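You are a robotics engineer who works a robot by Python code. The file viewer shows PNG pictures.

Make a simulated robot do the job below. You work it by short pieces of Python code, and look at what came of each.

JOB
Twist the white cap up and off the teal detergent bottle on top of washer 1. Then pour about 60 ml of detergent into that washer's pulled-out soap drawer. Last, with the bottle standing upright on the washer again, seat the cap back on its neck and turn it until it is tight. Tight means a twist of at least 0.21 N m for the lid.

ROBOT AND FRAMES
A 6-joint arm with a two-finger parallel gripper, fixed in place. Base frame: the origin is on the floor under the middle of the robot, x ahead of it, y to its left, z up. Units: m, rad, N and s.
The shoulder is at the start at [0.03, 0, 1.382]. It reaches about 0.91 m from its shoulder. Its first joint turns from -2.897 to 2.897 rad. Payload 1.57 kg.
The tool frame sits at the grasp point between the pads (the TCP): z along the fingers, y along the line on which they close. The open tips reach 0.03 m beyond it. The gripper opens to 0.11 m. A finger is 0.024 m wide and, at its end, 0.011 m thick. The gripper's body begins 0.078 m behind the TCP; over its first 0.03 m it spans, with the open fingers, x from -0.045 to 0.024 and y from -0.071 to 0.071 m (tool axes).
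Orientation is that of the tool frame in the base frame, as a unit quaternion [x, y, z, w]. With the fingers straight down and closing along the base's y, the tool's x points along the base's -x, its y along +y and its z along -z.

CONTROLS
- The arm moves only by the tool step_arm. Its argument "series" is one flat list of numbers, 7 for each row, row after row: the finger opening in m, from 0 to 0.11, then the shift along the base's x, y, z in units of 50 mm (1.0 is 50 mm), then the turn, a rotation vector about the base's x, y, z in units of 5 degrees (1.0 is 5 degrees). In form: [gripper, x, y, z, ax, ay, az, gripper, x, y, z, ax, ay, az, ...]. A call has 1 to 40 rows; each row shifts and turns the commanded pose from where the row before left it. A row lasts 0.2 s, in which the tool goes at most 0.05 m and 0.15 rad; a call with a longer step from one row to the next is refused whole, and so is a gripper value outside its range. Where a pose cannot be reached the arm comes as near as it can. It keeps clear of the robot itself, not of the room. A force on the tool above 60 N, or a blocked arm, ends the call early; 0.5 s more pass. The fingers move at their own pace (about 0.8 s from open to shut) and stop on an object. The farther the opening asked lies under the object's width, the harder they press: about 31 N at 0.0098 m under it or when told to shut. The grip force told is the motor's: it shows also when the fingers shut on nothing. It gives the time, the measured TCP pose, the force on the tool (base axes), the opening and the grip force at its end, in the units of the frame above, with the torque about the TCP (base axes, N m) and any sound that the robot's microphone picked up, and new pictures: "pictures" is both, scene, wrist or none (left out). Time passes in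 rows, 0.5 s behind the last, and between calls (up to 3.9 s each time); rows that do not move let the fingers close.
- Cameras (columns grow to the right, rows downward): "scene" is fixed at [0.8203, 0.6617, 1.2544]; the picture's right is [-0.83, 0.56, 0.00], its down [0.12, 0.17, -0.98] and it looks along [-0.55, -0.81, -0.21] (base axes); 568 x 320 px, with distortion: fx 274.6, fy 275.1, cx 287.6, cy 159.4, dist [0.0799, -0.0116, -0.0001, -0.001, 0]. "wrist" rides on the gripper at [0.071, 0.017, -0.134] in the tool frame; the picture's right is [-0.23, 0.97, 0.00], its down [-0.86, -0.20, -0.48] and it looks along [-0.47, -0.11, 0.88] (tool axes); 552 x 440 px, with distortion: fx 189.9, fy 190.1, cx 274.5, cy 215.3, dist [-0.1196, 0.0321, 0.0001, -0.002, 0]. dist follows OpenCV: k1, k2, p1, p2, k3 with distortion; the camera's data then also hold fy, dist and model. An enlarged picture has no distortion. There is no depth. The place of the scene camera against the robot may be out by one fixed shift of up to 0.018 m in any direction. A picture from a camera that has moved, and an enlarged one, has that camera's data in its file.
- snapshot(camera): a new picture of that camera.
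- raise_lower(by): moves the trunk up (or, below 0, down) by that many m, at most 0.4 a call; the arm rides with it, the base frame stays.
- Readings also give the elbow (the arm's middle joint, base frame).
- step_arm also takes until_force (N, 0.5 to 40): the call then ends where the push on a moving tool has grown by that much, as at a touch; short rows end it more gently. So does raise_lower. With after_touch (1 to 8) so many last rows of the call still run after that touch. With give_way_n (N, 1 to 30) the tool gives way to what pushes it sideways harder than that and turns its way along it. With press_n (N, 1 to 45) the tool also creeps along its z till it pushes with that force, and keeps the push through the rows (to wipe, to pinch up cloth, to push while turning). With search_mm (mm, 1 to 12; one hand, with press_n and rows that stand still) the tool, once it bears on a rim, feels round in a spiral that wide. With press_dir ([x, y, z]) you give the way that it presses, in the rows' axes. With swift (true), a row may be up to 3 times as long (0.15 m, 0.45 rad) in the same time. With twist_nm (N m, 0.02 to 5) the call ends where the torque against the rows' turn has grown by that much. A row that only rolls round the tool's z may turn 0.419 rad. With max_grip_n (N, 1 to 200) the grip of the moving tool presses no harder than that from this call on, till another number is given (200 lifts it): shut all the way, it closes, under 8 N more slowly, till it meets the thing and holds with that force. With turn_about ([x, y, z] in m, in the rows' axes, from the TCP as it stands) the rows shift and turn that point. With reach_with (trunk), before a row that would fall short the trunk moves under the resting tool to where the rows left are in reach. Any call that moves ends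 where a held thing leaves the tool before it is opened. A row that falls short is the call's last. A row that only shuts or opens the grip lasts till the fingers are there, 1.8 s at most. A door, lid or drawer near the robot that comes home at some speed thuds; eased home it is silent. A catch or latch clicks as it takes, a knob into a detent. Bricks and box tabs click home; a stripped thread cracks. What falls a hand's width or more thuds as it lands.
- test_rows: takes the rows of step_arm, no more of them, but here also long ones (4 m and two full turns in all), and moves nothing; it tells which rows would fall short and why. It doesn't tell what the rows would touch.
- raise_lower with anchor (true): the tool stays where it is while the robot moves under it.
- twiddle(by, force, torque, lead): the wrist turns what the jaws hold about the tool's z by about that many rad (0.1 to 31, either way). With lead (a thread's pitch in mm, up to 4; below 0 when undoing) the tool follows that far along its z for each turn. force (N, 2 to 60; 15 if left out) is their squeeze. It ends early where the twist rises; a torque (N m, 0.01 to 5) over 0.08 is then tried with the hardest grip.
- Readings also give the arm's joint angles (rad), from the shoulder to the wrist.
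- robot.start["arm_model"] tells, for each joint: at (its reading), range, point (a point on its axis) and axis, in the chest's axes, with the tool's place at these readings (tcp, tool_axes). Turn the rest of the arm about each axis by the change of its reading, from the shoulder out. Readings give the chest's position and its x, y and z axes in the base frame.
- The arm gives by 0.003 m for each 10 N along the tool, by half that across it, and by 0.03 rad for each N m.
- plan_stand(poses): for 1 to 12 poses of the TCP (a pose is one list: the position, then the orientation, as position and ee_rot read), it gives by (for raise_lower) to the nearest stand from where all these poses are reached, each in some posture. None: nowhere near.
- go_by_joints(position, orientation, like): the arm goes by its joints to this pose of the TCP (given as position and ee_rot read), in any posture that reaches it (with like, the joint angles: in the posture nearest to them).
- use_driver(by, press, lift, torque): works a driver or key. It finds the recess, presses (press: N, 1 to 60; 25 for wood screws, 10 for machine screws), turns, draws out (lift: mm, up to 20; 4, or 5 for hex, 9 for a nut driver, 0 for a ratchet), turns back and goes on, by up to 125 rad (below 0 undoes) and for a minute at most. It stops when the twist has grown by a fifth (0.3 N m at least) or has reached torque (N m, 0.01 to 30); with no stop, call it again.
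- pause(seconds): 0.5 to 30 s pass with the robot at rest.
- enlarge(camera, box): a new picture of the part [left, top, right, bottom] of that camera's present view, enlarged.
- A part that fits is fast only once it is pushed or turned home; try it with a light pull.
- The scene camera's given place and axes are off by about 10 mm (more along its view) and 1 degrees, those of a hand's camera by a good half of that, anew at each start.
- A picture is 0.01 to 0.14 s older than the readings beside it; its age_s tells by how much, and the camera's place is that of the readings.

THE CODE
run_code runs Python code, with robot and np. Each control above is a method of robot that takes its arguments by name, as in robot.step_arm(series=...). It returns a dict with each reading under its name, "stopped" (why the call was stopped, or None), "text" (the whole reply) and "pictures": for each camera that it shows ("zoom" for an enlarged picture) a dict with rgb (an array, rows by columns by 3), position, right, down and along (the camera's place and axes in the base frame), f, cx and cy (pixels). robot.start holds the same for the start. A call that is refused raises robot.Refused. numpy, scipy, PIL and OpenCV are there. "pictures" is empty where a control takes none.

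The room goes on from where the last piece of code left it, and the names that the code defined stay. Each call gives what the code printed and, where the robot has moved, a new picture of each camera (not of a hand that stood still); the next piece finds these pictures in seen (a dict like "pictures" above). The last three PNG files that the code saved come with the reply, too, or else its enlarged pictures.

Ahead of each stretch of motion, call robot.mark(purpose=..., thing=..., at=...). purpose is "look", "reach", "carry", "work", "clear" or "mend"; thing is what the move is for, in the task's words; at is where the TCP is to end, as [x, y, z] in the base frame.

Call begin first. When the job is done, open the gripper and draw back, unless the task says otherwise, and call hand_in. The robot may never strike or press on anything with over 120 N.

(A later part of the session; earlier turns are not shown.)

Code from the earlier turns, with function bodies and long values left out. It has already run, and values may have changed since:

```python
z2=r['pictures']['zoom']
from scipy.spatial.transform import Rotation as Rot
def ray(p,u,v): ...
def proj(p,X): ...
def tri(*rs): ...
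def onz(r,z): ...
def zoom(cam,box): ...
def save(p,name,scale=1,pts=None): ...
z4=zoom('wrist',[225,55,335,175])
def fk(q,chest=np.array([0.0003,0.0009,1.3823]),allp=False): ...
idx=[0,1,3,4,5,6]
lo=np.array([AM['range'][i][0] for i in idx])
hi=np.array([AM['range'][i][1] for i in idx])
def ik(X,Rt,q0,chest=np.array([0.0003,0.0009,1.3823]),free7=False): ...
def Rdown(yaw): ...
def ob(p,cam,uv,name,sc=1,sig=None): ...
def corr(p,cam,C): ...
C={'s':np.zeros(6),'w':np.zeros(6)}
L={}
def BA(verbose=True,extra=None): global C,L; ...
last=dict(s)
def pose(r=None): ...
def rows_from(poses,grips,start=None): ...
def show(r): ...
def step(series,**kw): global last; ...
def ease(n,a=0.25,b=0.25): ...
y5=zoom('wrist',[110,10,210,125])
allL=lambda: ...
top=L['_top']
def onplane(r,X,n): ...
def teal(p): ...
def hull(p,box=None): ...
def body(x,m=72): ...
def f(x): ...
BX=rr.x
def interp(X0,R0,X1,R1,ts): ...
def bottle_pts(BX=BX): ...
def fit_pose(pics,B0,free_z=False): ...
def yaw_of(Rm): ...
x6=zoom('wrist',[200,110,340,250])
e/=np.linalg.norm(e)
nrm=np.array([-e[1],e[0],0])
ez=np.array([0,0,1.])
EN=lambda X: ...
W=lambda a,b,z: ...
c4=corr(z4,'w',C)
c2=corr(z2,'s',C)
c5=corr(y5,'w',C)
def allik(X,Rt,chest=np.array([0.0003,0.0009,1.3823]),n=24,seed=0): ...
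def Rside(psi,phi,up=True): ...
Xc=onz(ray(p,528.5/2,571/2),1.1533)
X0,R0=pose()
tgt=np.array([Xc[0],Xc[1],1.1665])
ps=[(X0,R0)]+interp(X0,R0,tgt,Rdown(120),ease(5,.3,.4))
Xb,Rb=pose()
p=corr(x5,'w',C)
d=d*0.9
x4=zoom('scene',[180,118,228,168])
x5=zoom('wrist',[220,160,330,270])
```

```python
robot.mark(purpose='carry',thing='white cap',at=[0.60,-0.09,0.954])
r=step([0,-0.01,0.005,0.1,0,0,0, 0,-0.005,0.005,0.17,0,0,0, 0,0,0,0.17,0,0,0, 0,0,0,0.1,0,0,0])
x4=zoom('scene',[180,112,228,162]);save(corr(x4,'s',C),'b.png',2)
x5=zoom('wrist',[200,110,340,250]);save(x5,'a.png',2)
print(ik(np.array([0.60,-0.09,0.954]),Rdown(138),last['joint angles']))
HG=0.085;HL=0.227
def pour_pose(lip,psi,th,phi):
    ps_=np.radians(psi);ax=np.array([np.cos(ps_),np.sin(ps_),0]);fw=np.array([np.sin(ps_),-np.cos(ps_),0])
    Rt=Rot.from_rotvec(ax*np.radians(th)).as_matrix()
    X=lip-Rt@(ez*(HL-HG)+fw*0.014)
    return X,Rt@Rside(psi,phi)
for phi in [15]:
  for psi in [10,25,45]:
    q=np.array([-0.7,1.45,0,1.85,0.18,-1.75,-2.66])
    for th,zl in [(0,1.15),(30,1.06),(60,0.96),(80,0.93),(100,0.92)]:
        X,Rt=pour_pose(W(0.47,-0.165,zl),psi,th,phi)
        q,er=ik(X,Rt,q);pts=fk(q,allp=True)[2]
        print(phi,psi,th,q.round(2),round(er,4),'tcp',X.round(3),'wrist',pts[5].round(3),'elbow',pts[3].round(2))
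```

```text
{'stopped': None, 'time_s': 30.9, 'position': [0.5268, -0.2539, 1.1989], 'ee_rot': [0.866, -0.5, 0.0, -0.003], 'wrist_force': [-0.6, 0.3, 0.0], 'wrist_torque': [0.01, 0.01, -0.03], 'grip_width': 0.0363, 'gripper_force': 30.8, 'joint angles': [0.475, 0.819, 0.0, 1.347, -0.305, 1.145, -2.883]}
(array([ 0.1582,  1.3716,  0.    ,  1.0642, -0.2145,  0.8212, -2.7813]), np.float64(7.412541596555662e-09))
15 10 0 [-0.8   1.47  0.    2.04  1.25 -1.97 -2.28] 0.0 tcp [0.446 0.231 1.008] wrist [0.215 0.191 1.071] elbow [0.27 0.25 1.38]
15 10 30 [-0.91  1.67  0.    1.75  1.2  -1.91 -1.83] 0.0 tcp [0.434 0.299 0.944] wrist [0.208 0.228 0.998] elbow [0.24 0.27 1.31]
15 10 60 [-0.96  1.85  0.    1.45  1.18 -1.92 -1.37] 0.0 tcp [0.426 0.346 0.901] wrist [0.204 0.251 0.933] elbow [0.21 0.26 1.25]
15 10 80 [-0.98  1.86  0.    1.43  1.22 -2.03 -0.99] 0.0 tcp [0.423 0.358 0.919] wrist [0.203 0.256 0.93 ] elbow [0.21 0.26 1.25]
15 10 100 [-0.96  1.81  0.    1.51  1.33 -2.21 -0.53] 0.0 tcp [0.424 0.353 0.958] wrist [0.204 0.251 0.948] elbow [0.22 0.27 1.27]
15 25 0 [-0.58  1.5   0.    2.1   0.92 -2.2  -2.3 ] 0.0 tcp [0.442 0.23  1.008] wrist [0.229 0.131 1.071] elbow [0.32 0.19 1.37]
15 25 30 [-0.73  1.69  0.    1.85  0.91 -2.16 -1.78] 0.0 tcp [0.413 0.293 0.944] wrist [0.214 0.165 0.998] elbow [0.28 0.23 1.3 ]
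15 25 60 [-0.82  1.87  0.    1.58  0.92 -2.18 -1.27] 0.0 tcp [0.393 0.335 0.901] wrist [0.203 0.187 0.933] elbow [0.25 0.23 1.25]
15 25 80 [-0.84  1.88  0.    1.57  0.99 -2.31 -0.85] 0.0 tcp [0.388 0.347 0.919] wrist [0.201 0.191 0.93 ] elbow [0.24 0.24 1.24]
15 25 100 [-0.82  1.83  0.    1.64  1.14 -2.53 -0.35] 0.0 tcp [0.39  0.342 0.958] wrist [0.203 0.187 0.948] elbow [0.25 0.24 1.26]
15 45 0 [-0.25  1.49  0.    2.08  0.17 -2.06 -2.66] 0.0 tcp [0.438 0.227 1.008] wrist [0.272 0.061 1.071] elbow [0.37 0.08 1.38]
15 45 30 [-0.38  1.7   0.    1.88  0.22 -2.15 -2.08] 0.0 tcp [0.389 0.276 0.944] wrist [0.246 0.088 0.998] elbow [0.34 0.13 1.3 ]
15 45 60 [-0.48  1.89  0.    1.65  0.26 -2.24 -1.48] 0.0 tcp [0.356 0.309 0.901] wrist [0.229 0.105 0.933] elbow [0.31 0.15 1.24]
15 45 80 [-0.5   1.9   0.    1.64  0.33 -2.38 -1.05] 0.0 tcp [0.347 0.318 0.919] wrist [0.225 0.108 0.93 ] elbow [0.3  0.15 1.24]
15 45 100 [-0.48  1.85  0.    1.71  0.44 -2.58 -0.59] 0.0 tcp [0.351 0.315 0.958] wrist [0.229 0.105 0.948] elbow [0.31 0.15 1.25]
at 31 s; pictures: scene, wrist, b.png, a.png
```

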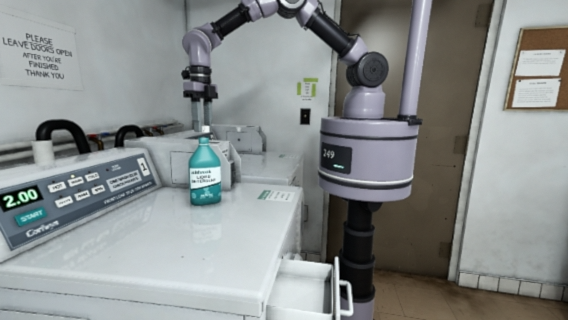

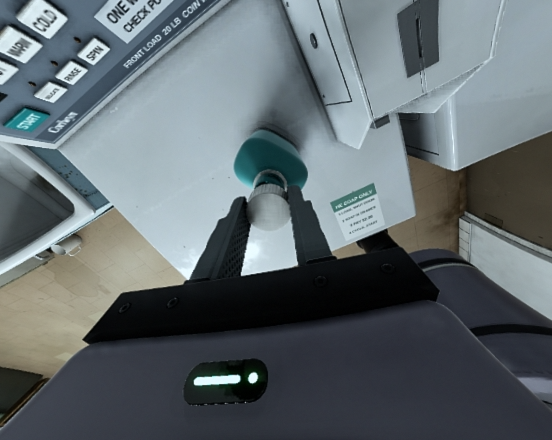

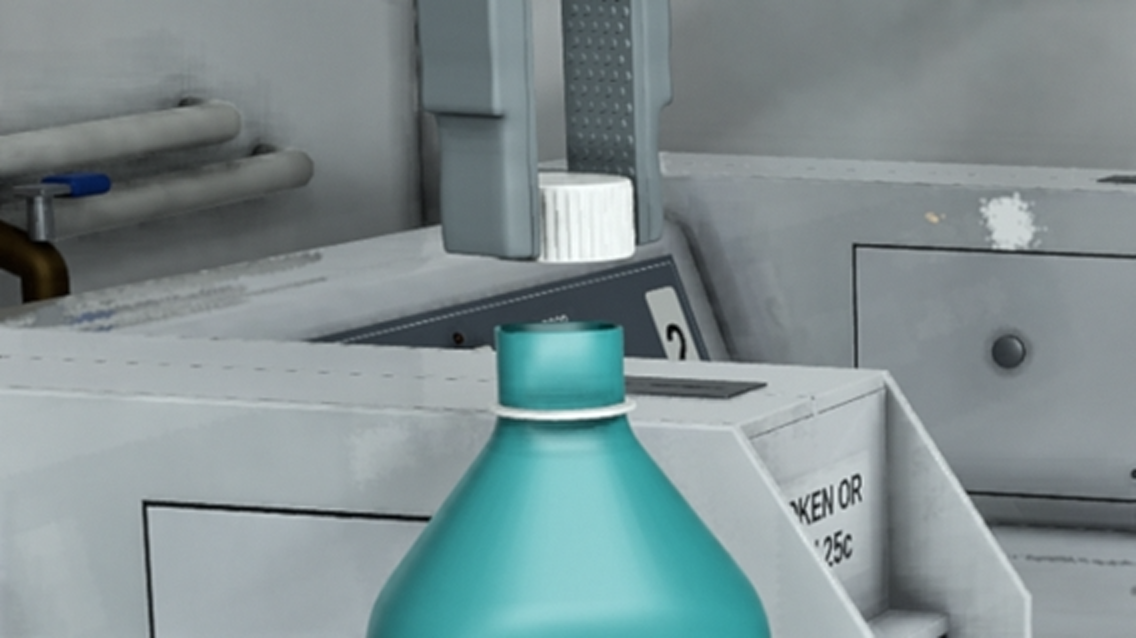

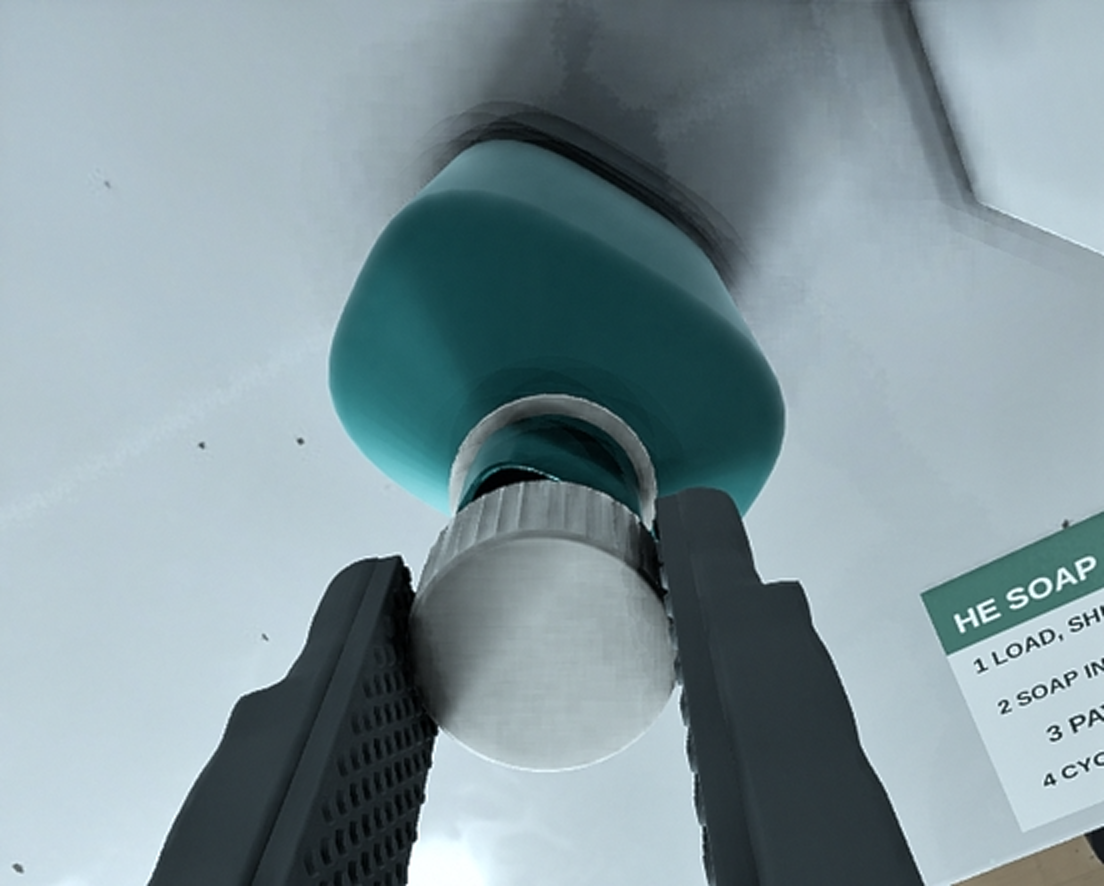

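```python
BC=np.array([0.5255,-0.2540,top])
def hand_pts(g=0.11):
    P=[]
    for sy in(-1,1):
        for x in(-.012,.012):
            for z in np.linspace(-.078,.03,7):
                P+=[[x,sy*g/2,z],[x,sy*(g/2+(0.011 if z>0 else 0.016)),z]]
    for x in(-.045,-.01,.024):
        for y in np.linspace(-.071,.071,7):
            for z in(-.078,-.108): P.append([x,y,z])
    for x in(-.045,0,.035):
        for y in np.linspace(-.06,.06,5):
            for z in(-.13,-.16): P.append([x,y,z])
    for x in(.05,.1):
        for y in(-.015,.045):
            for z in(-.115,-.17): P.append([x,y,z])
    for a in np.linspace(0,6.28,8,endpoint=False):
        for z in(-.19,-.22,-.25,-.28): P.append([.05*np.cos(a),.05*np.sin(a),z])
    return np.array(P)
def boxd(P,lo_,hi_):
    Q=np.c_[P@e,P@nrm,P[:,2]];d=np.maximum(np.array(lo_)-Q,Q-np.array(hi_))
    return np.where((d>0).any(1),np.linalg.norm(np.maximum(d,0),axis=1),d.max(1)).min()
from scipy.spatial import cKDTree
def bottle_surf(yaw=169,c=None):
    c=BC if c is None else c
    t=np.linspace(0,2*np.pi,60,endpoint=False);u=np.sign(np.cos(t))*abs(np.cos(t))**(2/3.2);v=np.sign(np.sin(t))*abs(np.sin(t))**(2/3.2)
    out=[]
    for z in np.linspace(0,0.226,46):
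        k=np.interp(z,[0,.008,.142,.154,.2,.226],[.92,1,1,.95,.32,.32])
        out.append(np.c_[.0505*k*u,.035*k*v,np.full(60,z)])
    return np.vstack(out)@Rot.from_euler('z',yaw,degrees=True).as_matrix().T+c
def clear(P,bt=None):
    d=dict(washer=boxd(P,[-0.08,-1,0],[0.612,-0.24,top]),coin=boxd(P,[-0.07,-0.9,0],[0.059,-0.511,1.10]),panel=boxd(P,[0.05,-1,0],[0.612,-0.72,1.1]),
           drawer=boxd(P,[0.381,-0.25,0.78],[0.559,-0.1,0.854]),dfront=boxd(P,[0.365,-0.101,0.77],[0.575,-0.091,0.87]),handle=boxd(P,[0.415,-0.1,0.82],[0.525,-0.06,0.84]))
    if bt is not None: d['bottle']=bt.query(P)[0].min()
    return d
def minclear(poses,g=0.11,bt=None,extra=None):
    m={}
    for X,Rt in poses:
        P=hand_pts(g) if extra is None else np.vstack([hand_pts(g),extra])
        for k,v in clear(P@Rt.T+X,bt).items(): m[k]=round(float(min(m.get(k,9),v)),3)
    return m
bt=cKDTree(bottle_surf())
PSI=-13;PHI=15
Rs=Rside(PSI,PHI);G=BC+[0,0,HG];hz=np.array([np.cos(np.radians(PSI)),np.sin(np.radians(PSI)),0])
pre=G-0.105*hz+[0,0,0.025]
qpre,er=ik(pre,Rs,[0.63,1.45,0,1.85,0.18,-1.75,-2.66]);print(qpre,er,fk(qpre,allp=True)[2][5])
print('approach',minclear(interp(pre,Rs,G,Rs,np.linspace(0,1,10)),bt=bt))
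for spot,yw in [((0.60,-0.09),140),((0.55,-0.07),143),((0.50,-0.08),141),((0.46,-0.10),138)]:
    qa,er=ik(np.array([*spot,1.0]),Rdown(yw),last['joint angles'])
    path=[fk(qa+(qpre-qa)*t) for t in np.linspace(0,1,30)]
    print(spot,qa.round(2),minclear(path,bt=bt));print(np.array([p[0] for p in path[::5]]).round(3).tolist())
```

```text
[ 0.8273  1.4254  0.      2.1575  0.117  -2.0662 -2.6889] 2.1665402195705984e-12 [ 0.1945 -0.1776  1.0939]
approach {'washer': 0.062, 'coin': 0.019, 'panel': 0.106, 'drawer': 0.288, 'dfront': 0.354, 'handle': 0.402, 'bottle': 0.019}
(0.6, -0.09) [ 0.16  1.26  0.    1.15 -0.22  0.85 -2.83] {'washer': -0.035, 'coin': 0.006, 'panel': 0.102, 'drawer': 0.25, 'dfront': 0.354, 'handle': 0.394, 'bottle': 0.001}
[[0.6, -0.09, 1.0], [0.594, -0.163, 0.953], [0.574, -0.217, 0.928], [0.543, -0.25, 0.927], [0.504, -0.262, 0.947], [0.46, -0.253, 0.987]]
(0.55, -0.07) [ 0.14  1.14  0.    1.45 -0.17  0.64 -2.8 ] {'washer': -0.022, 'coin': 0.013, 'panel': 0.14, 'drawer': 0.205, 'dfront': 0.333, 'handle': 0.345, 'bottle': 0.001}
[[0.55, -0.07, 1.0], [0.552, -0.138, 0.96], [0.542, -0.191, 0.941], [0.521, -0.227, 0.941], [0.491, -0.245, 0.96], [0.455, -0.244, 0.994]]
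(0.5, -0.08) [ 0.17  1.06  0.    1.67 -0.12  0.47 -2.75] {'washer': -0.013, 'coin': 0.014, 'panel': 0.158, 'drawer': 0.185, 'dfront': 0.309, 'handle': 0.325, 'bottle': 0.001}
[[0.5, -0.08, 1.0], [0.509, -0.139, 0.966], [0.507, -0.187, 0.95], [0.497, -0.22, 0.952], [0.477, -0.239, 0.969], [0.449, -0.241, 1.0]]
(0.46, -0.1) [ 0.23  1.01  0.    1.82 -0.09  0.36 -2.73] {'washer': -0.007, 'coin': 0.014, 'panel': 0.168, 'drawer': 0.187, 'dfront': 0.302, 'handle': 0.325, 'bottle': 0.001}
[[0.46, -0.1, 1.0], [0.473, -0.152, 0.969], [0.479, -0.193, 0.956], [0.476, -0.223, 0.958], [0.464, -0.239, 0.975], [0.444, -0.24, 1.003]]
at 31 s; pictures: none, as the robot has not moved
```

```python
spot=np.array([0.565,-0.075]);yw=141
qs,_=ik(np.array([*spot,0.954]),Rdown(yw),last['joint angles']);print(qs)
res=[]
for a in [(0.55,-0.075,1.04),(0.52,-0.08,1.05),(0.49,-0.08,1.06)]:
  qa,_=ik(np.array(a),Rdown(yw),qs)
  for b,psi,phi in [((0.42,-0.2,1.05),-13,20),((0.41,-0.19,1.06),-15,30),((0.43,-0.15,1.07),-15,30),((0.40,-0.21,1.06),-15,35),((0.45,-0.12,1.07),-13,35)]:
    qb,er=ik(np.array(b),Rside(psi,phi),qpre)
    path=[fk(qa+(qb-qa)*t) for t in np.linspace(0,1,30)]
    m=minclear(path,bt=bt);print(a,b,phi,qb.round(2),m['washer'],m['coin'],m['bottle'],np.linalg.norm(fk(qb,allp=True)[2][5][:2]).round(3))
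print(robot.plan_stand(poses=[list(pre)+list(Rot.from_matrix(Rs).as_quat()),list(G)+list(Rot.from_matrix(Rs).as_quat())]+[list(pour_pose(W(0.47,-0.165,zl),25,th,15)[0])+list(Rot.from_matrix(pour_pose(W(0.47,-0.165,zl),25,th,15)[1]).as_quat()) for th,zl in [(0,1.17),(30,1.08),(60,0.97),(85,0.93)]])['text'])
X0,R0=pose()
def bez(P,t):
    P=[np.array(p,float) for p in P]
    while len(P)>1: P=[a*(1-t)+b*t for a,b in zip(P[:-1],P[1:])]
    return P[0]
def curve(P,R0,R1,n,a=.25,b=.3,rt=None):
    tt=np.linspace(0,1,200);XX=np.array([bez(P,t) for t in tt]);sl=np.r_[0,np.cumsum(np.linalg.norm(np.diff(XX,axis=0),axis=1))];sl/=sl[-1]
    rv=Rot.from_matrix(R1@R0.T).as_rotvec()
    return [(bez(P,np.interp(u,sl,tt)),Rot.from_rotvec(rv*(rt(u) if rt else u)).as_matrix()@R0) for u in ease(n,a,b)]
end=np.array([*spot,0.964])
ps=curve([X0,X0+[0.025,0.11,0.005],end+[0,0,0.2],end],R0,Rdown(yw),14)
print(minclear(ps,g=0.037,bt=bt))
ser=rows_from(ps,0);print(robot.test_rows(series=ser)['text'])
```

```text
[ 0.141   1.2825  0.      1.2932 -0.1689  0.6566 -2.7707]
(0.55, -0.075, 1.04) (0.42, -0.2, 1.05) 20 [ 0.73  1.33  0.    2.31  0.21 -2.04 -2.69] 0.006 0.038 0.001 0.247
(0.55, -0.075, 1.04) (0.41, -0.19, 1.06) 30 [ 0.66  1.17  0.    2.43  0.21 -1.78 -2.76] 0.02 0.05 0.001 0.247
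(0.55, -0.075, 1.04) (0.43, -0.15, 1.07) 30 [ 0.46  1.14  0.    2.46  0.4  -1.82 -2.66] 0.023 0.094 0.0 0.246
(0.55, -0.075, 1.04) (0.4, -0.21, 1.06) 35 [ 0.73  1.09  0.    2.43  0.06 -1.55 -2.86] 0.03 0.031 0.001 0.261
(0.55, -0.075, 1.04) (0.45, -0.12, 1.07) 35 [ 0.33  1.06  0.    2.45  0.38 -1.58 -2.71] 0.034 0.131 0.02 0.267
(0.52, -0.08, 1.05) (0.42, -0.2, 1.05) 20 [ 0.73  1.33  0.    2.31  0.21 -2.04 -2.69] 0.017 0.039 0.001 0.247
(0.52, -0.08, 1.05) (0.41, -0.19, 1.06) 30 [ 0.66  1.17  0.    2.43  0.21 -1.78 -2.76] 0.031 0.051 0.001 0.247
(0.52, -0.08, 1.05) (0.43, -0.15, 1.07) 30 [ 0.46  1.14  0.    2.46  0.4  -1.82 -2.66] 0.035 0.094 0.001 0.246
(0.52, -0.08, 1.05) (0.4, -0.21, 1.06) 35 [ 0.73  1.09  0.    2.43  0.06 -1.55 -2.86] 0.04 0.033 0.001 0.261
(0.52, -0.08, 1.05) (0.45, -0.12, 1.07) 35 [ 0.33  1.06  0.    2.45  0.38 -1.58 -2.71] 0.045 0.13 0.022 0.267
(0.49, -0.08, 1.06) (0.42, -0.2, 1.05) 20 [ 0.73  1.33  0.    2.31  0.21 -2.04 -2.69] 0.028 0.04 0.002 0.247
(0.49, -0.08, 1.06) (0.41, -0.19, 1.06) 30 [ 0.66  1.17  0.    2.43  0.21 -1.78 -2.76] 0.041 0.053 0.008 0.247
(0.49, -0.08, 1.06) (0.43, -0.15, 1.07) 30 [ 0.46  1.14  0.    2.46  0.4  -1.82 -2.66] 0.045 0.094 0.011 0.246
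(0.49, -0.08, 1.06) (0.4, -0.21, 1.06) 35 [ 0.73  1.09  0.    2.43  0.06 -1.55 -2.86] 0.05 0.036 0.013 0.261
(0.49, -0.08, 1.06) (0.45, -0.12, 1.07) 35 [ 0.33  1.06  0.    2.45  0.38 -1.58 -2.71] 0.055 0.13 0.026 0.267
by: 0.0
{'washer': 0.013, 'coin': 0.127, 'panel': 0.162, 'drawer': 0.206, 'dfront': 0.344, 'handle': 0.354, 'bottle': 0.022}
every row is in reach
at 31 s; pictures: scene, wrist
```

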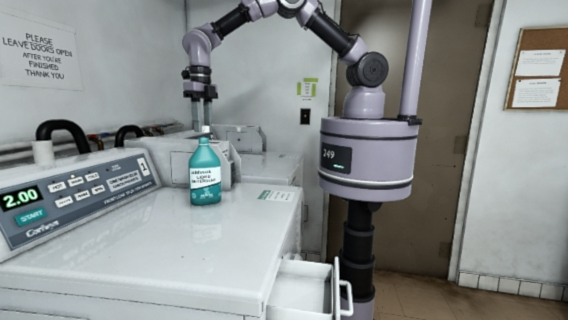

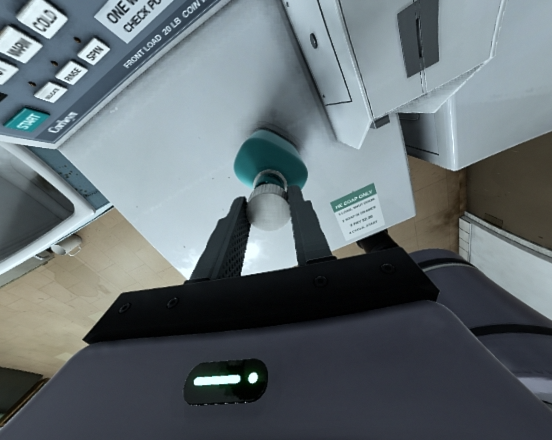

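```python
yw=145
robot.mark(purpose='carry',thing='white cap',at=[0.565,-0.075,0.954])
ps=curve([X0,X0+[0.025,0.11,0.005],end+[0,0,0.2],end],R0,Rdown(yw),14)
r=step(rows_from(ps,0))
if r['stopped'] is None:
    r=step([0,0,0,-0.04,0,0,0]*7,until_force=2)
x4=zoom('scene',[175,190,235,240]);save(corr(x4,'s',C),'b.png',2)
x5=zoom('wrist',[220,160,330,270]);save(x5,'a.png',2)
```

```text
{'stopped': None, 'time_s': 34.1, 'position': [0.5645, -0.0744, 0.9629], 'ee_rot': [0.953, -0.303, -0.001, 0.001], 'wrist_force': [-0.4, -0.2, -0.4], 'wrist_torque': [-0.01, 0.02, 0.01], 'grip_width': 0.0363, 'gripper_force': 31.0, 'joint angles': [0.14, 1.26, 0.0, 1.306, -0.176, 0.674, -2.836]}
{'stopped': "stopped in row 7: the force on the tool changed by as much as was asked; the commanded pose now lies on the row's line, as far along as the tool got", 'time_s': 36.3, 'position': [0.5657, -0.0752, 0.9525], 'ee_rot': [0.954, -0.299, -0.001, 0.002], 'wrist_force': [0.2, -0.5, -0.4], 'wrist_torque': [0.02, -0.02, -0.01], 'grip_width': 0.0363, 'gripper_force': 31.4, 'joint angles': [0.14, 1.29, 0.0, 1.283, -0.173, 0.663, -2.841]}
   ["stopped in row 7: the force on the tool changed by as much as was asked; the commanded pose now lies on the row's line, as far along as the tool got"]
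at 36 s; pictures: scene, wrist, b.png, a.png
```

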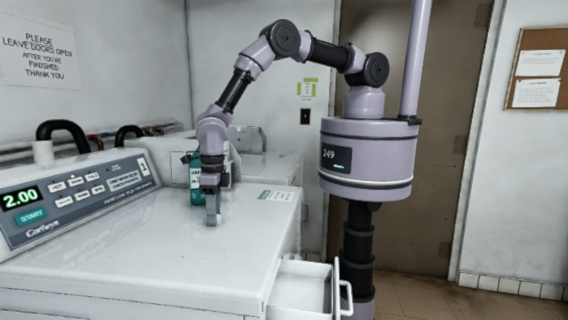

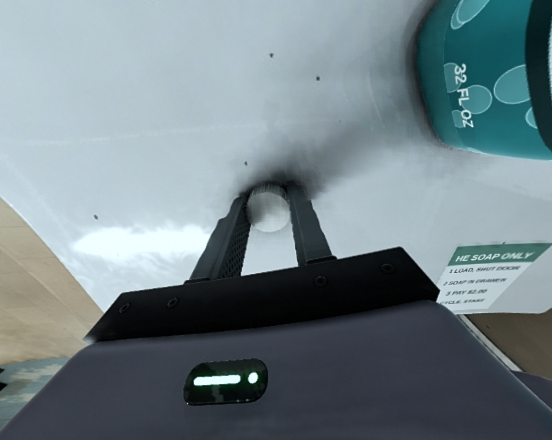

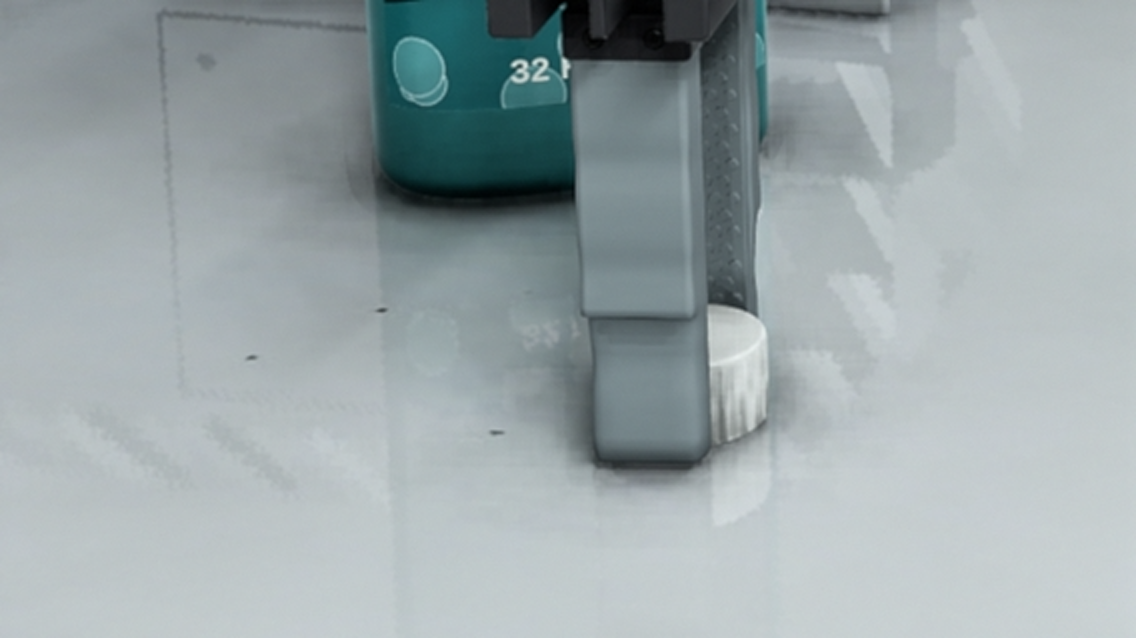

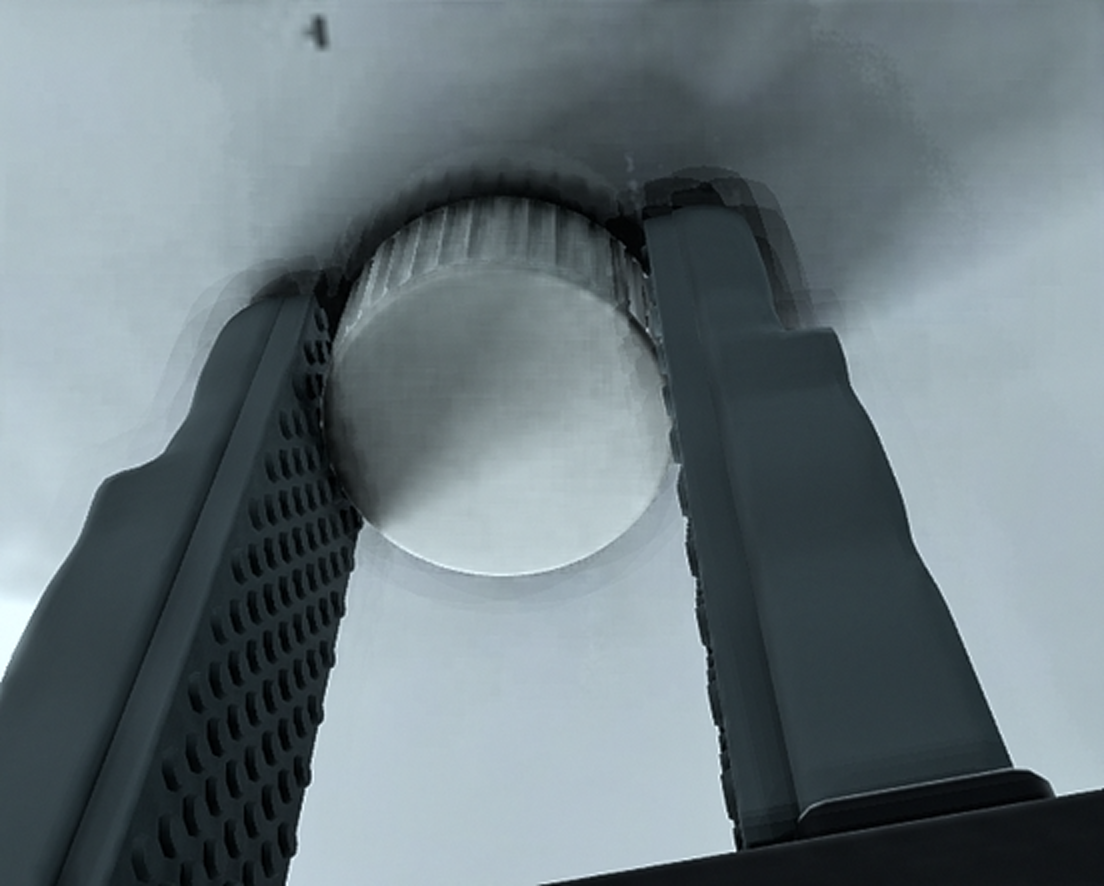

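```python
cap_pose=pose();cap_q=last['joint angles']
robot.mark(purpose='clear',thing='white cap',at=[0.51,-0.08,1.06])
X0,R0=pose()
a=np.array([0.51,-0.08,1.06])
ps=[(X0,R0)]+curve([X0,X0+[0,0,0.07],a],R0,Rdown(145),7,.3,.25)
r=step(rows_from(ps,[0.06,0.07,0.09,0.11,0.11,0.11,0.11,0.11]))
qa=np.array(last['joint angles'])
b=np.array([0.44,-0.115,1.075]);Rb_=Rside(-13,35)
qb,er=ik(b,Rb_,qpre);print(qb,er)
m=minclear([fk(qa+(qb-qa)*t) for t in np.linspace(0,1,30)],bt=bt);print(m)
if m['bottle']>0.025 and m['washer']>0.045:
    robot.mark(purpose='reach',thing='teal detergent bottle',at=[float(v) for v in G])
    last=robot.go_by_joints(position=list(map(float,b)),orientation=list(map(float,Rot.from_matrix(Rb_).as_quat())),like=list(map(float,qb)));show(last)
```

```text
{'stopped': None, 'time_s': 38.8, 'position': [0.5091, -0.0803, 1.0584], 'ee_rot': [0.953, -0.303, 0.0, -0.001], 'wrist_force': [0.3, 0.6, -1.0], 'wrist_torque': [-0.05, 0.0, -0.03], 'grip_width': 0.11, 'gripper_force': 0.1, 'joint angles': [0.168, 0.927, 0.0, 1.695, -0.148, 0.602, -2.852]}
[ 0.3187  1.0525  0.      2.4866  0.4069 -1.6202 -2.6943] 3.9162811949819507e-11
{'washer': 0.052, 'coin': 0.132, 'panel': 0.209, 'drawer': 0.214, 'dfront': 0.304, 'handle': 0.344, 'bottle': 0.028}
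{'stopped': None, 'time_s': 41.5, 'position': [0.4404, -0.1145, 1.0748], 'ee_rot': [0.882, -0.099, 0.458, 0.054], 'wrist_force': [0.4, -0.9, 0.0], 'wrist_torque': [0.02, -0.02, -0.01], 'grip_width': 0.11, 'gripper_force': 0.0, 'joint angles': [0.312, 1.049, 0.0, 2.487, 0.41, -1.614, -2.698]}
at 42 s; pictures: scene, wrist
```

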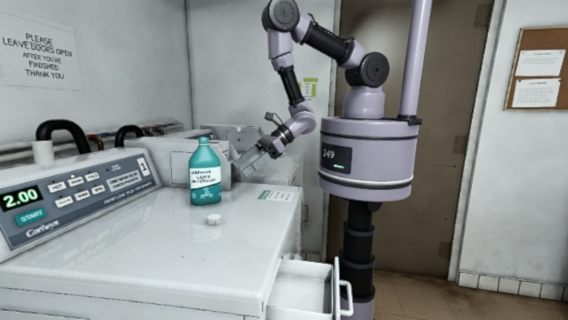

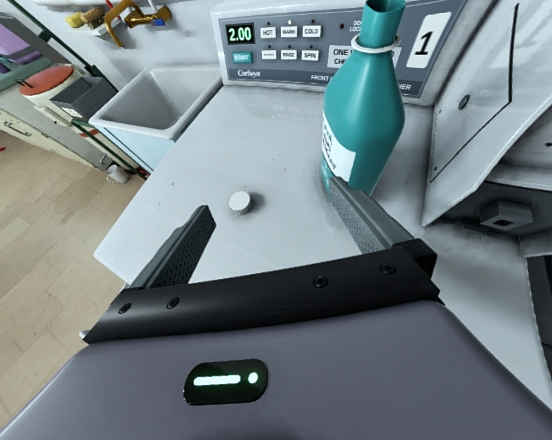

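```python
x9=zoom('wrist',[290,0,440,200]);x10=zoom('scene',[180,128,228,210])
B1=BX.copy();B1[3]=np.radians(168)
B2=fit_pose([(corr(x9,'w',C),lambda p:proj(corr(x9,'w',C),np.array([[0.5255,-0.254,1.122]]))[0][1]-8<p[:,1]),(corr(x10,'s',C),lambda p:(p[:,0]>215)&(p[:,0]<355)&(p[:,1]>66)&(p[:,1]<301)),(corr(x6,'w',C),lambda p:p[:,1]>72)],B1)
save(corr(x9,'w',C),'a.png',2,body(B2,36));save(corr(x10,'s',C),'b.png',2,body(B2,36))
X0,R0=pose()
PSI=-13;PHI=18
Rs=Rside(PSI,PHI);G=np.array([B2[6],B2[7],top+HG]);hz=np.array([np.cos(np.radians(PSI)),np.sin(np.radians(PSI)),0])
pre=G-0.092*hz+[0,0,0.022]
ps=curve([X0,np.array([0.415,-0.17,1.06]),pre-0.02*hz+[0,0,0.008],pre],R0,Rside(PSI,22),9)
ps2=interp(pre,Rside(PSI,22),G,Rs,ease(7,.25,.4))
print(minclear(ps,bt=bt),minclear(ps2,bt=bt))
print(robot.test_rows(series=rows_from(ps+ps2,0.11))['text'])
q=qb
for X,Rt in ps+ps2:
    q,er=ik(X,Rt,q);pp=fk(q,allp=True)[2];print(q.round(2),np.linalg.norm(pp[5][:2]).round(3),pp[5][2].round(3))
```

```text
bottle yaw 168.6237435299468 xy [ 0.5267 -0.2496] res 3.1728425797179227
{'washer': 0.085, 'coin': 0.023, 'panel': 0.186, 'drawer': 0.248, 'dfront': 0.306, 'handle': 0.35, 'bottle': 0.029} {'washer': 0.064, 'coin': 0.023, 'panel': 0.108, 'drawer': 0.287, 'dfront': 0.358, 'handle': 0.404, 'bottle': 0.015}
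every row is in reach
[ 0.34  1.07  0.    2.48  0.4  -1.65 -2.7 ] 0.254 1.211
[ 0.4   1.1   0.    2.47  0.37 -1.71 -2.7 ] 0.25 1.202
[ 0.49  1.15  0.    2.45  0.33 -1.77 -2.71] 0.248 1.19
[ 0.57  1.19  0.    2.42  0.27 -1.81 -2.73] 0.248 1.177
[ 0.65  1.23  0.    2.37  0.21 -1.84 -2.75] 0.252 1.163
[ 0.71  1.26  0.    2.32  0.15 -1.84 -2.76] 0.259 1.149
[ 0.76  1.3   0.    2.25  0.1  -1.84 -2.77] 0.269 1.134
[ 0.77  1.33  0.    2.21  0.08 -1.84 -2.76] 0.277 1.123
[ 0.76  1.34  0.    2.18  0.08 -1.84 -2.75] 0.281 1.119
[ 0.75  1.34  0.    2.16  0.09 -1.82 -2.75] 0.287 1.116
[ 0.72  1.35  0.    2.11  0.1  -1.8  -2.73] 0.301 1.109
[ 0.7   1.36  0.    2.05  0.1  -1.76 -2.72] 0.316 1.102
[ 0.67  1.38  0.    1.99  0.11 -1.73 -2.71] 0.331 1.095
[ 0.65  1.4   0.    1.93  0.11 -1.69 -2.7 ] 0.346 1.088
[ 0.64  1.41  0.    1.89  0.11 -1.67 -2.7 ] 0.356 1.083
[ 0.63  1.41  0.    1.87  0.11 -1.66 -2.7 ] 0.361 1.081
at 42 s; pictures: scene, wrist, a.png, b.png
```

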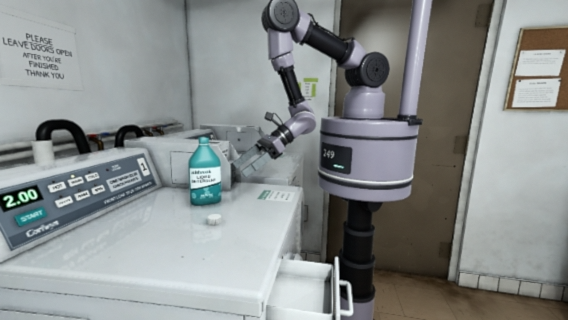

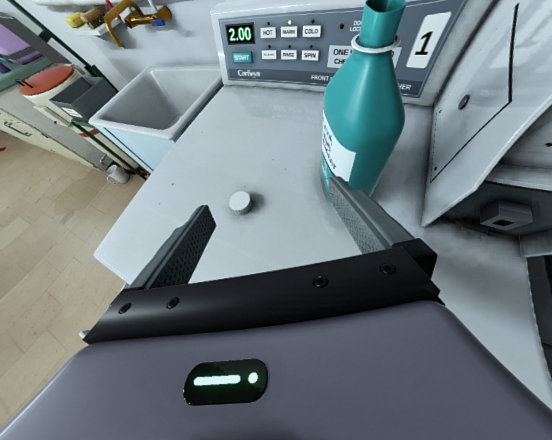

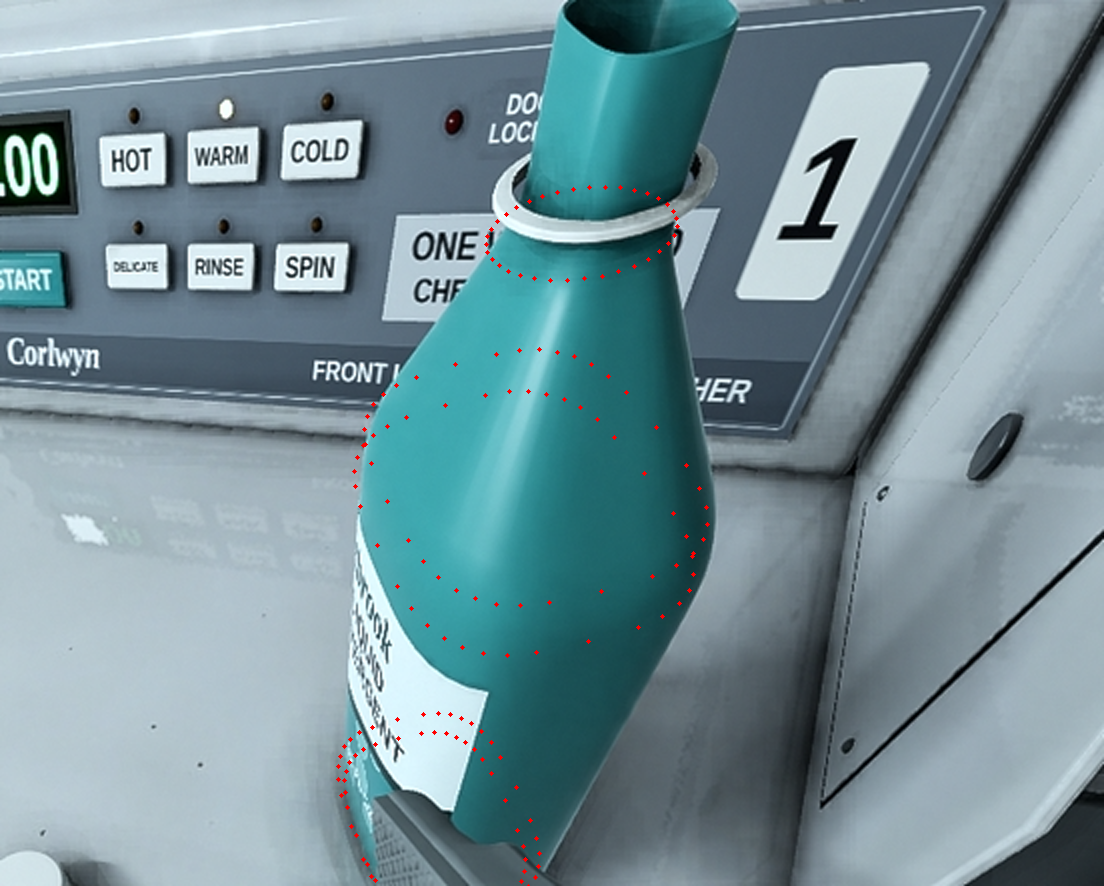

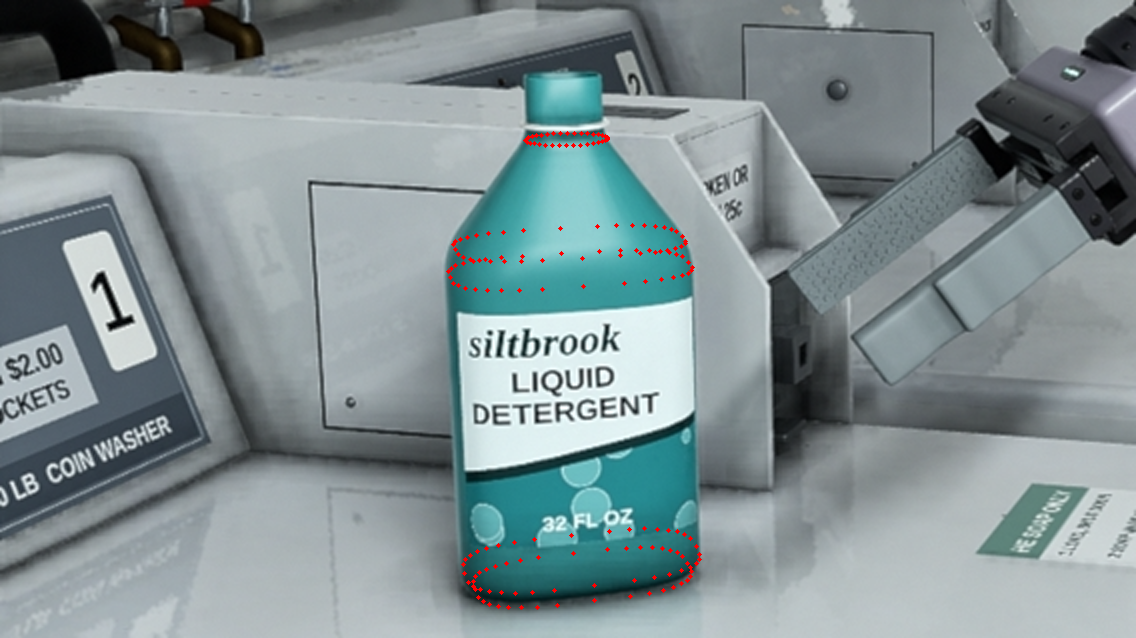

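```python
B2=B1.copy();B2[3]=np.radians(168.7);B2[6:8]=[0.5257,-0.2538]
G=np.array([B2[6],B2[7],top+HG]);pre=G-0.092*hz+[0,0,0.022]
ps=curve([X0,np.array([0.415,-0.17,1.06]),pre-0.02*hz+[0,0,0.008],pre],R0,Rside(PSI,22),9,.25,.1)
ps2=interp(pre,Rside(PSI,22),G,Rs,ease(7,.0,.45))
robot.mark(purpose='reach',thing='teal detergent bottle',at=[float(v) for v in G])
r=step(rows_from(ps+ps2,[0.11]*5+[0.105]*6+[0.1,0.098,0.095,0.092,0.09]))
Xb,Rb=pose()
x9=zoom('wrist',[150,0,400,280]);x10=zoom('scene',[180,128,260,210])
save(corr(x9,'w',C),'a.png',2,body(B2,36));save(corr(x10,'s',C),'b.png',2,[Xb+Rb@[a,-.046,z] for a in(-.012,.012) for z in (0.03,0)])
```

```text
{'stopped': None, 'time_s': 45.7, 'position': [0.5265, -0.2544, 1.0062], 'ee_rot': [0.803, -0.095, 0.585, 0.067], 'wrist_force': [0.0, 0.1, -0.1], 'wrist_torque': [-0.03, 0.0, -0.05], 'grip_width': 0.0893, 'gripper_force': 0.0, 'joint angles': [0.641, 1.414, 0.0, 1.864, 0.103, -1.662, -2.693]}
at 46 s; pictures: scene, wrist, a.png, b.png
```

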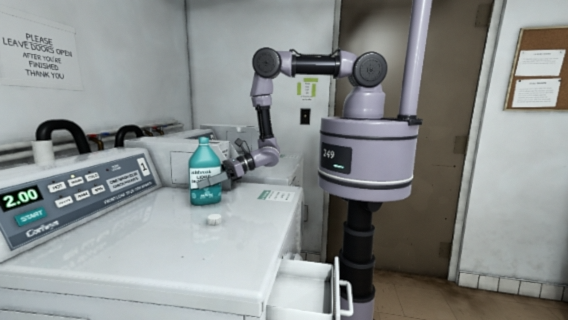

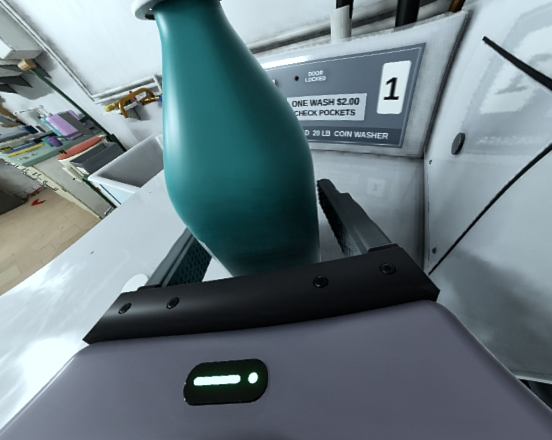

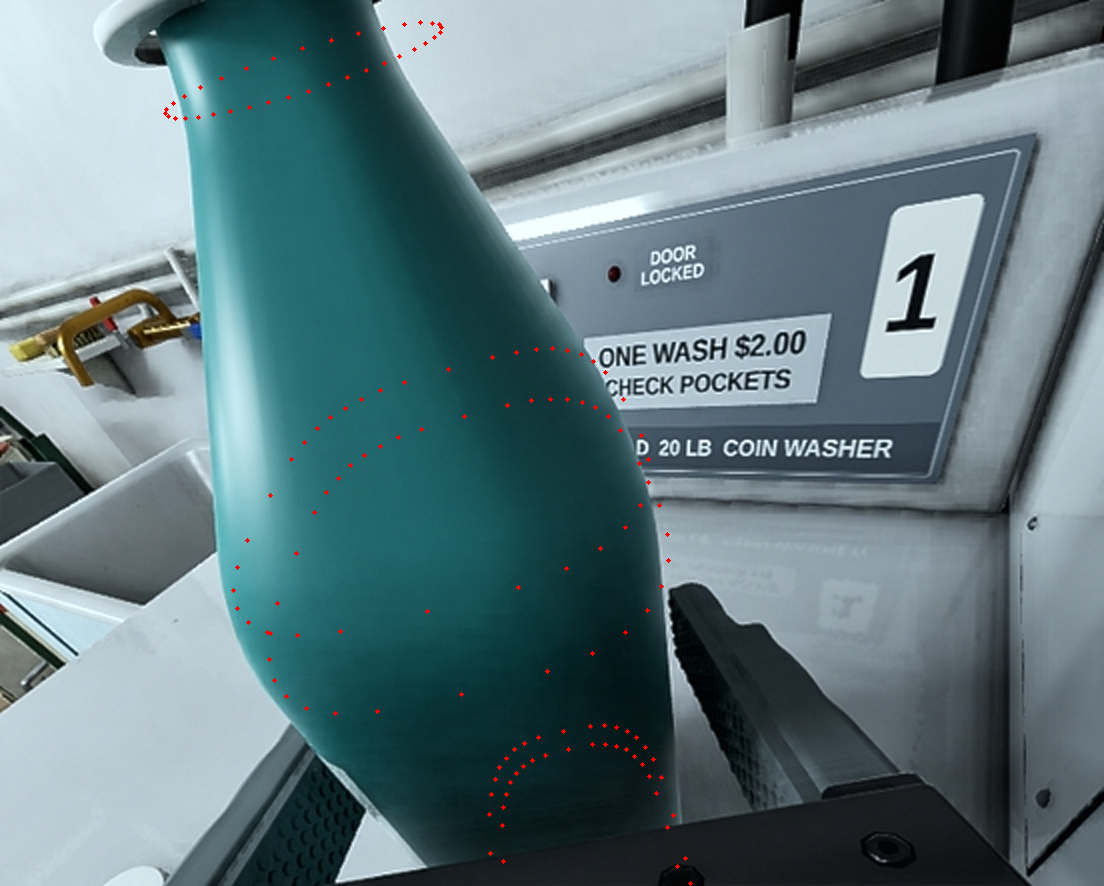

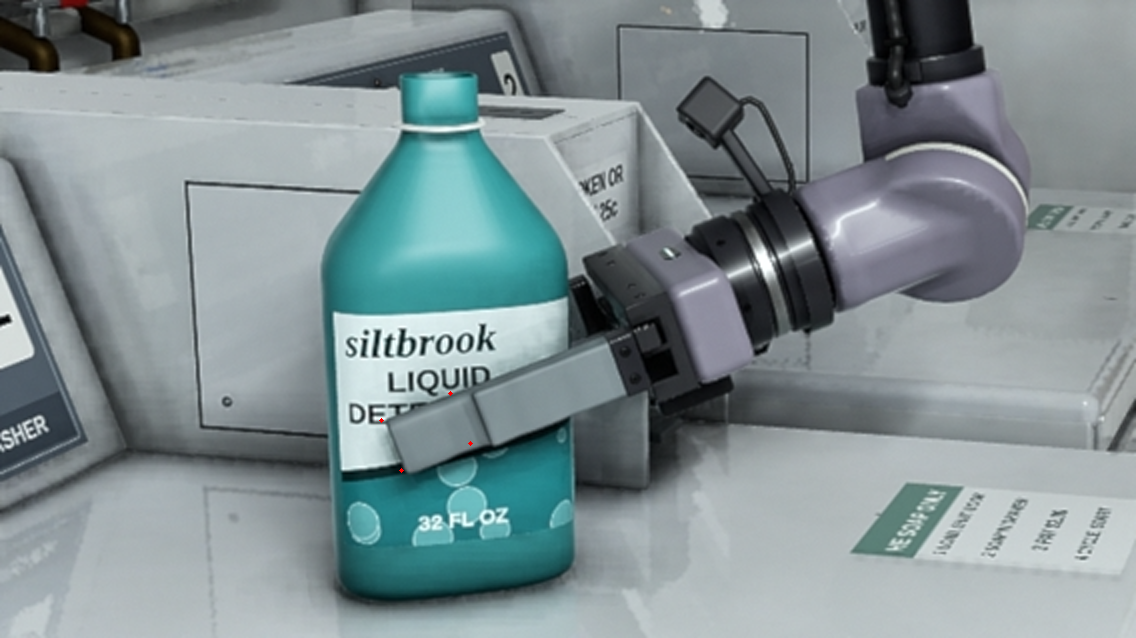

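```python
r=step([0.075,0,0.02,0,0,0,0]+[0]*7*4)
grasp_pose=pose()
x9=zoom('wrist',[150,0,400,280]);hold_ref=x9
robot.mark(purpose='carry',thing='teal detergent bottle',at=[0.40,0.27,1.05])
r=step([0,0,0,0.1,0,0,0, 0,0,0.02,0.2,0,0,0, 0,0,0.08,0.25,0,0,0, 0,0,0.15,0.2,0,0,0, 0,0,0.1,0.1,0,0,0])
def weigh(t):
    global last
    r=robot.pause(seconds=t);last=r
    print(r['text'].replace('\n',' | '));return r
r=weigh(4)
print([k for k in r])
x9=zoom('wrist',[150,0,400,280]);x10=zoom('scene',[180,115,260,210])
save(corr(x9,'w',C),'a.png',1);save(corr(x10,'s',C),'b.png',2);save(hold_ref,'c.png',1)
```

```text
{'stopped': None, 'time_s': 47.0, 'position': [0.5259, -0.2537, 1.0064], 'ee_rot': [0.802, -0.095, 0.586, 0.068], 'wrist_force': [0.3, -1.6, 0.1], 'wrist_torque': [-0.04, -0.18, 0.02], 'grip_width': 0.0695, 'gripper_force': 30.9, 'joint angles': [0.639, 1.415, 0.0, 1.868, 0.11, -1.667, -2.691]}
   ['mean force: [-1.22, -2.29, 0.33]']
{'stopped': None, 'time_s': 48.3, 'position': [0.5256, -0.237, 1.0485], 'ee_rot': [0.803, -0.095, 0.585, 0.068], 'wrist_force': [0.4, 0.0, -11.2], 'wrist_torque': [0.05, 0.0, 0.03], 'grip_width': 0.0696, 'gripper_force': 31.1, 'joint angles': [0.597, 1.29, 0.0, 2.009, 0.157, -1.686, -2.684]}
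time_s: 52.3 | position: [0.5258, -0.2374, 1.0482] | ee_rot: [0.803, -0.095, 0.585, 0.067] | wrist_force: [-0.3, 0.6, -11.1] | mean force: [-0.06, -0.09, -10.96] | wrist_torque: [0.02, -0.01, 0.0] | grip_width: 0.0696 | gripper_force: 30.7 | joint angles: [0.599, 1.29, 0.0, 2.007, 0.157, -1.686, -2.683] | elbow: [0.3095, -0.1929, 1.4418] | trunk travel left (down, up): [-0.375, 0.215] | chest position: [0.001, -0.0003, 1.3824] | chest axes: [[1.0, 0.0, -0.0007], [0.0, 1.0, 0.0003], [0.0007, -0.0003, 1.0]]
['stopped', 'text', 'time_s', 'position', 'ee_rot', 'wrist_force', 'mean force', 'wrist_torque', 'grip_width', 'gripper_force', 'joint angles', 'elbow', 'trunk travel left (down, up)', 'chest position', 'chest axes', 'pictures']
at 52 s; pictures: scene, wrist, a.png, b.png, c.png
```

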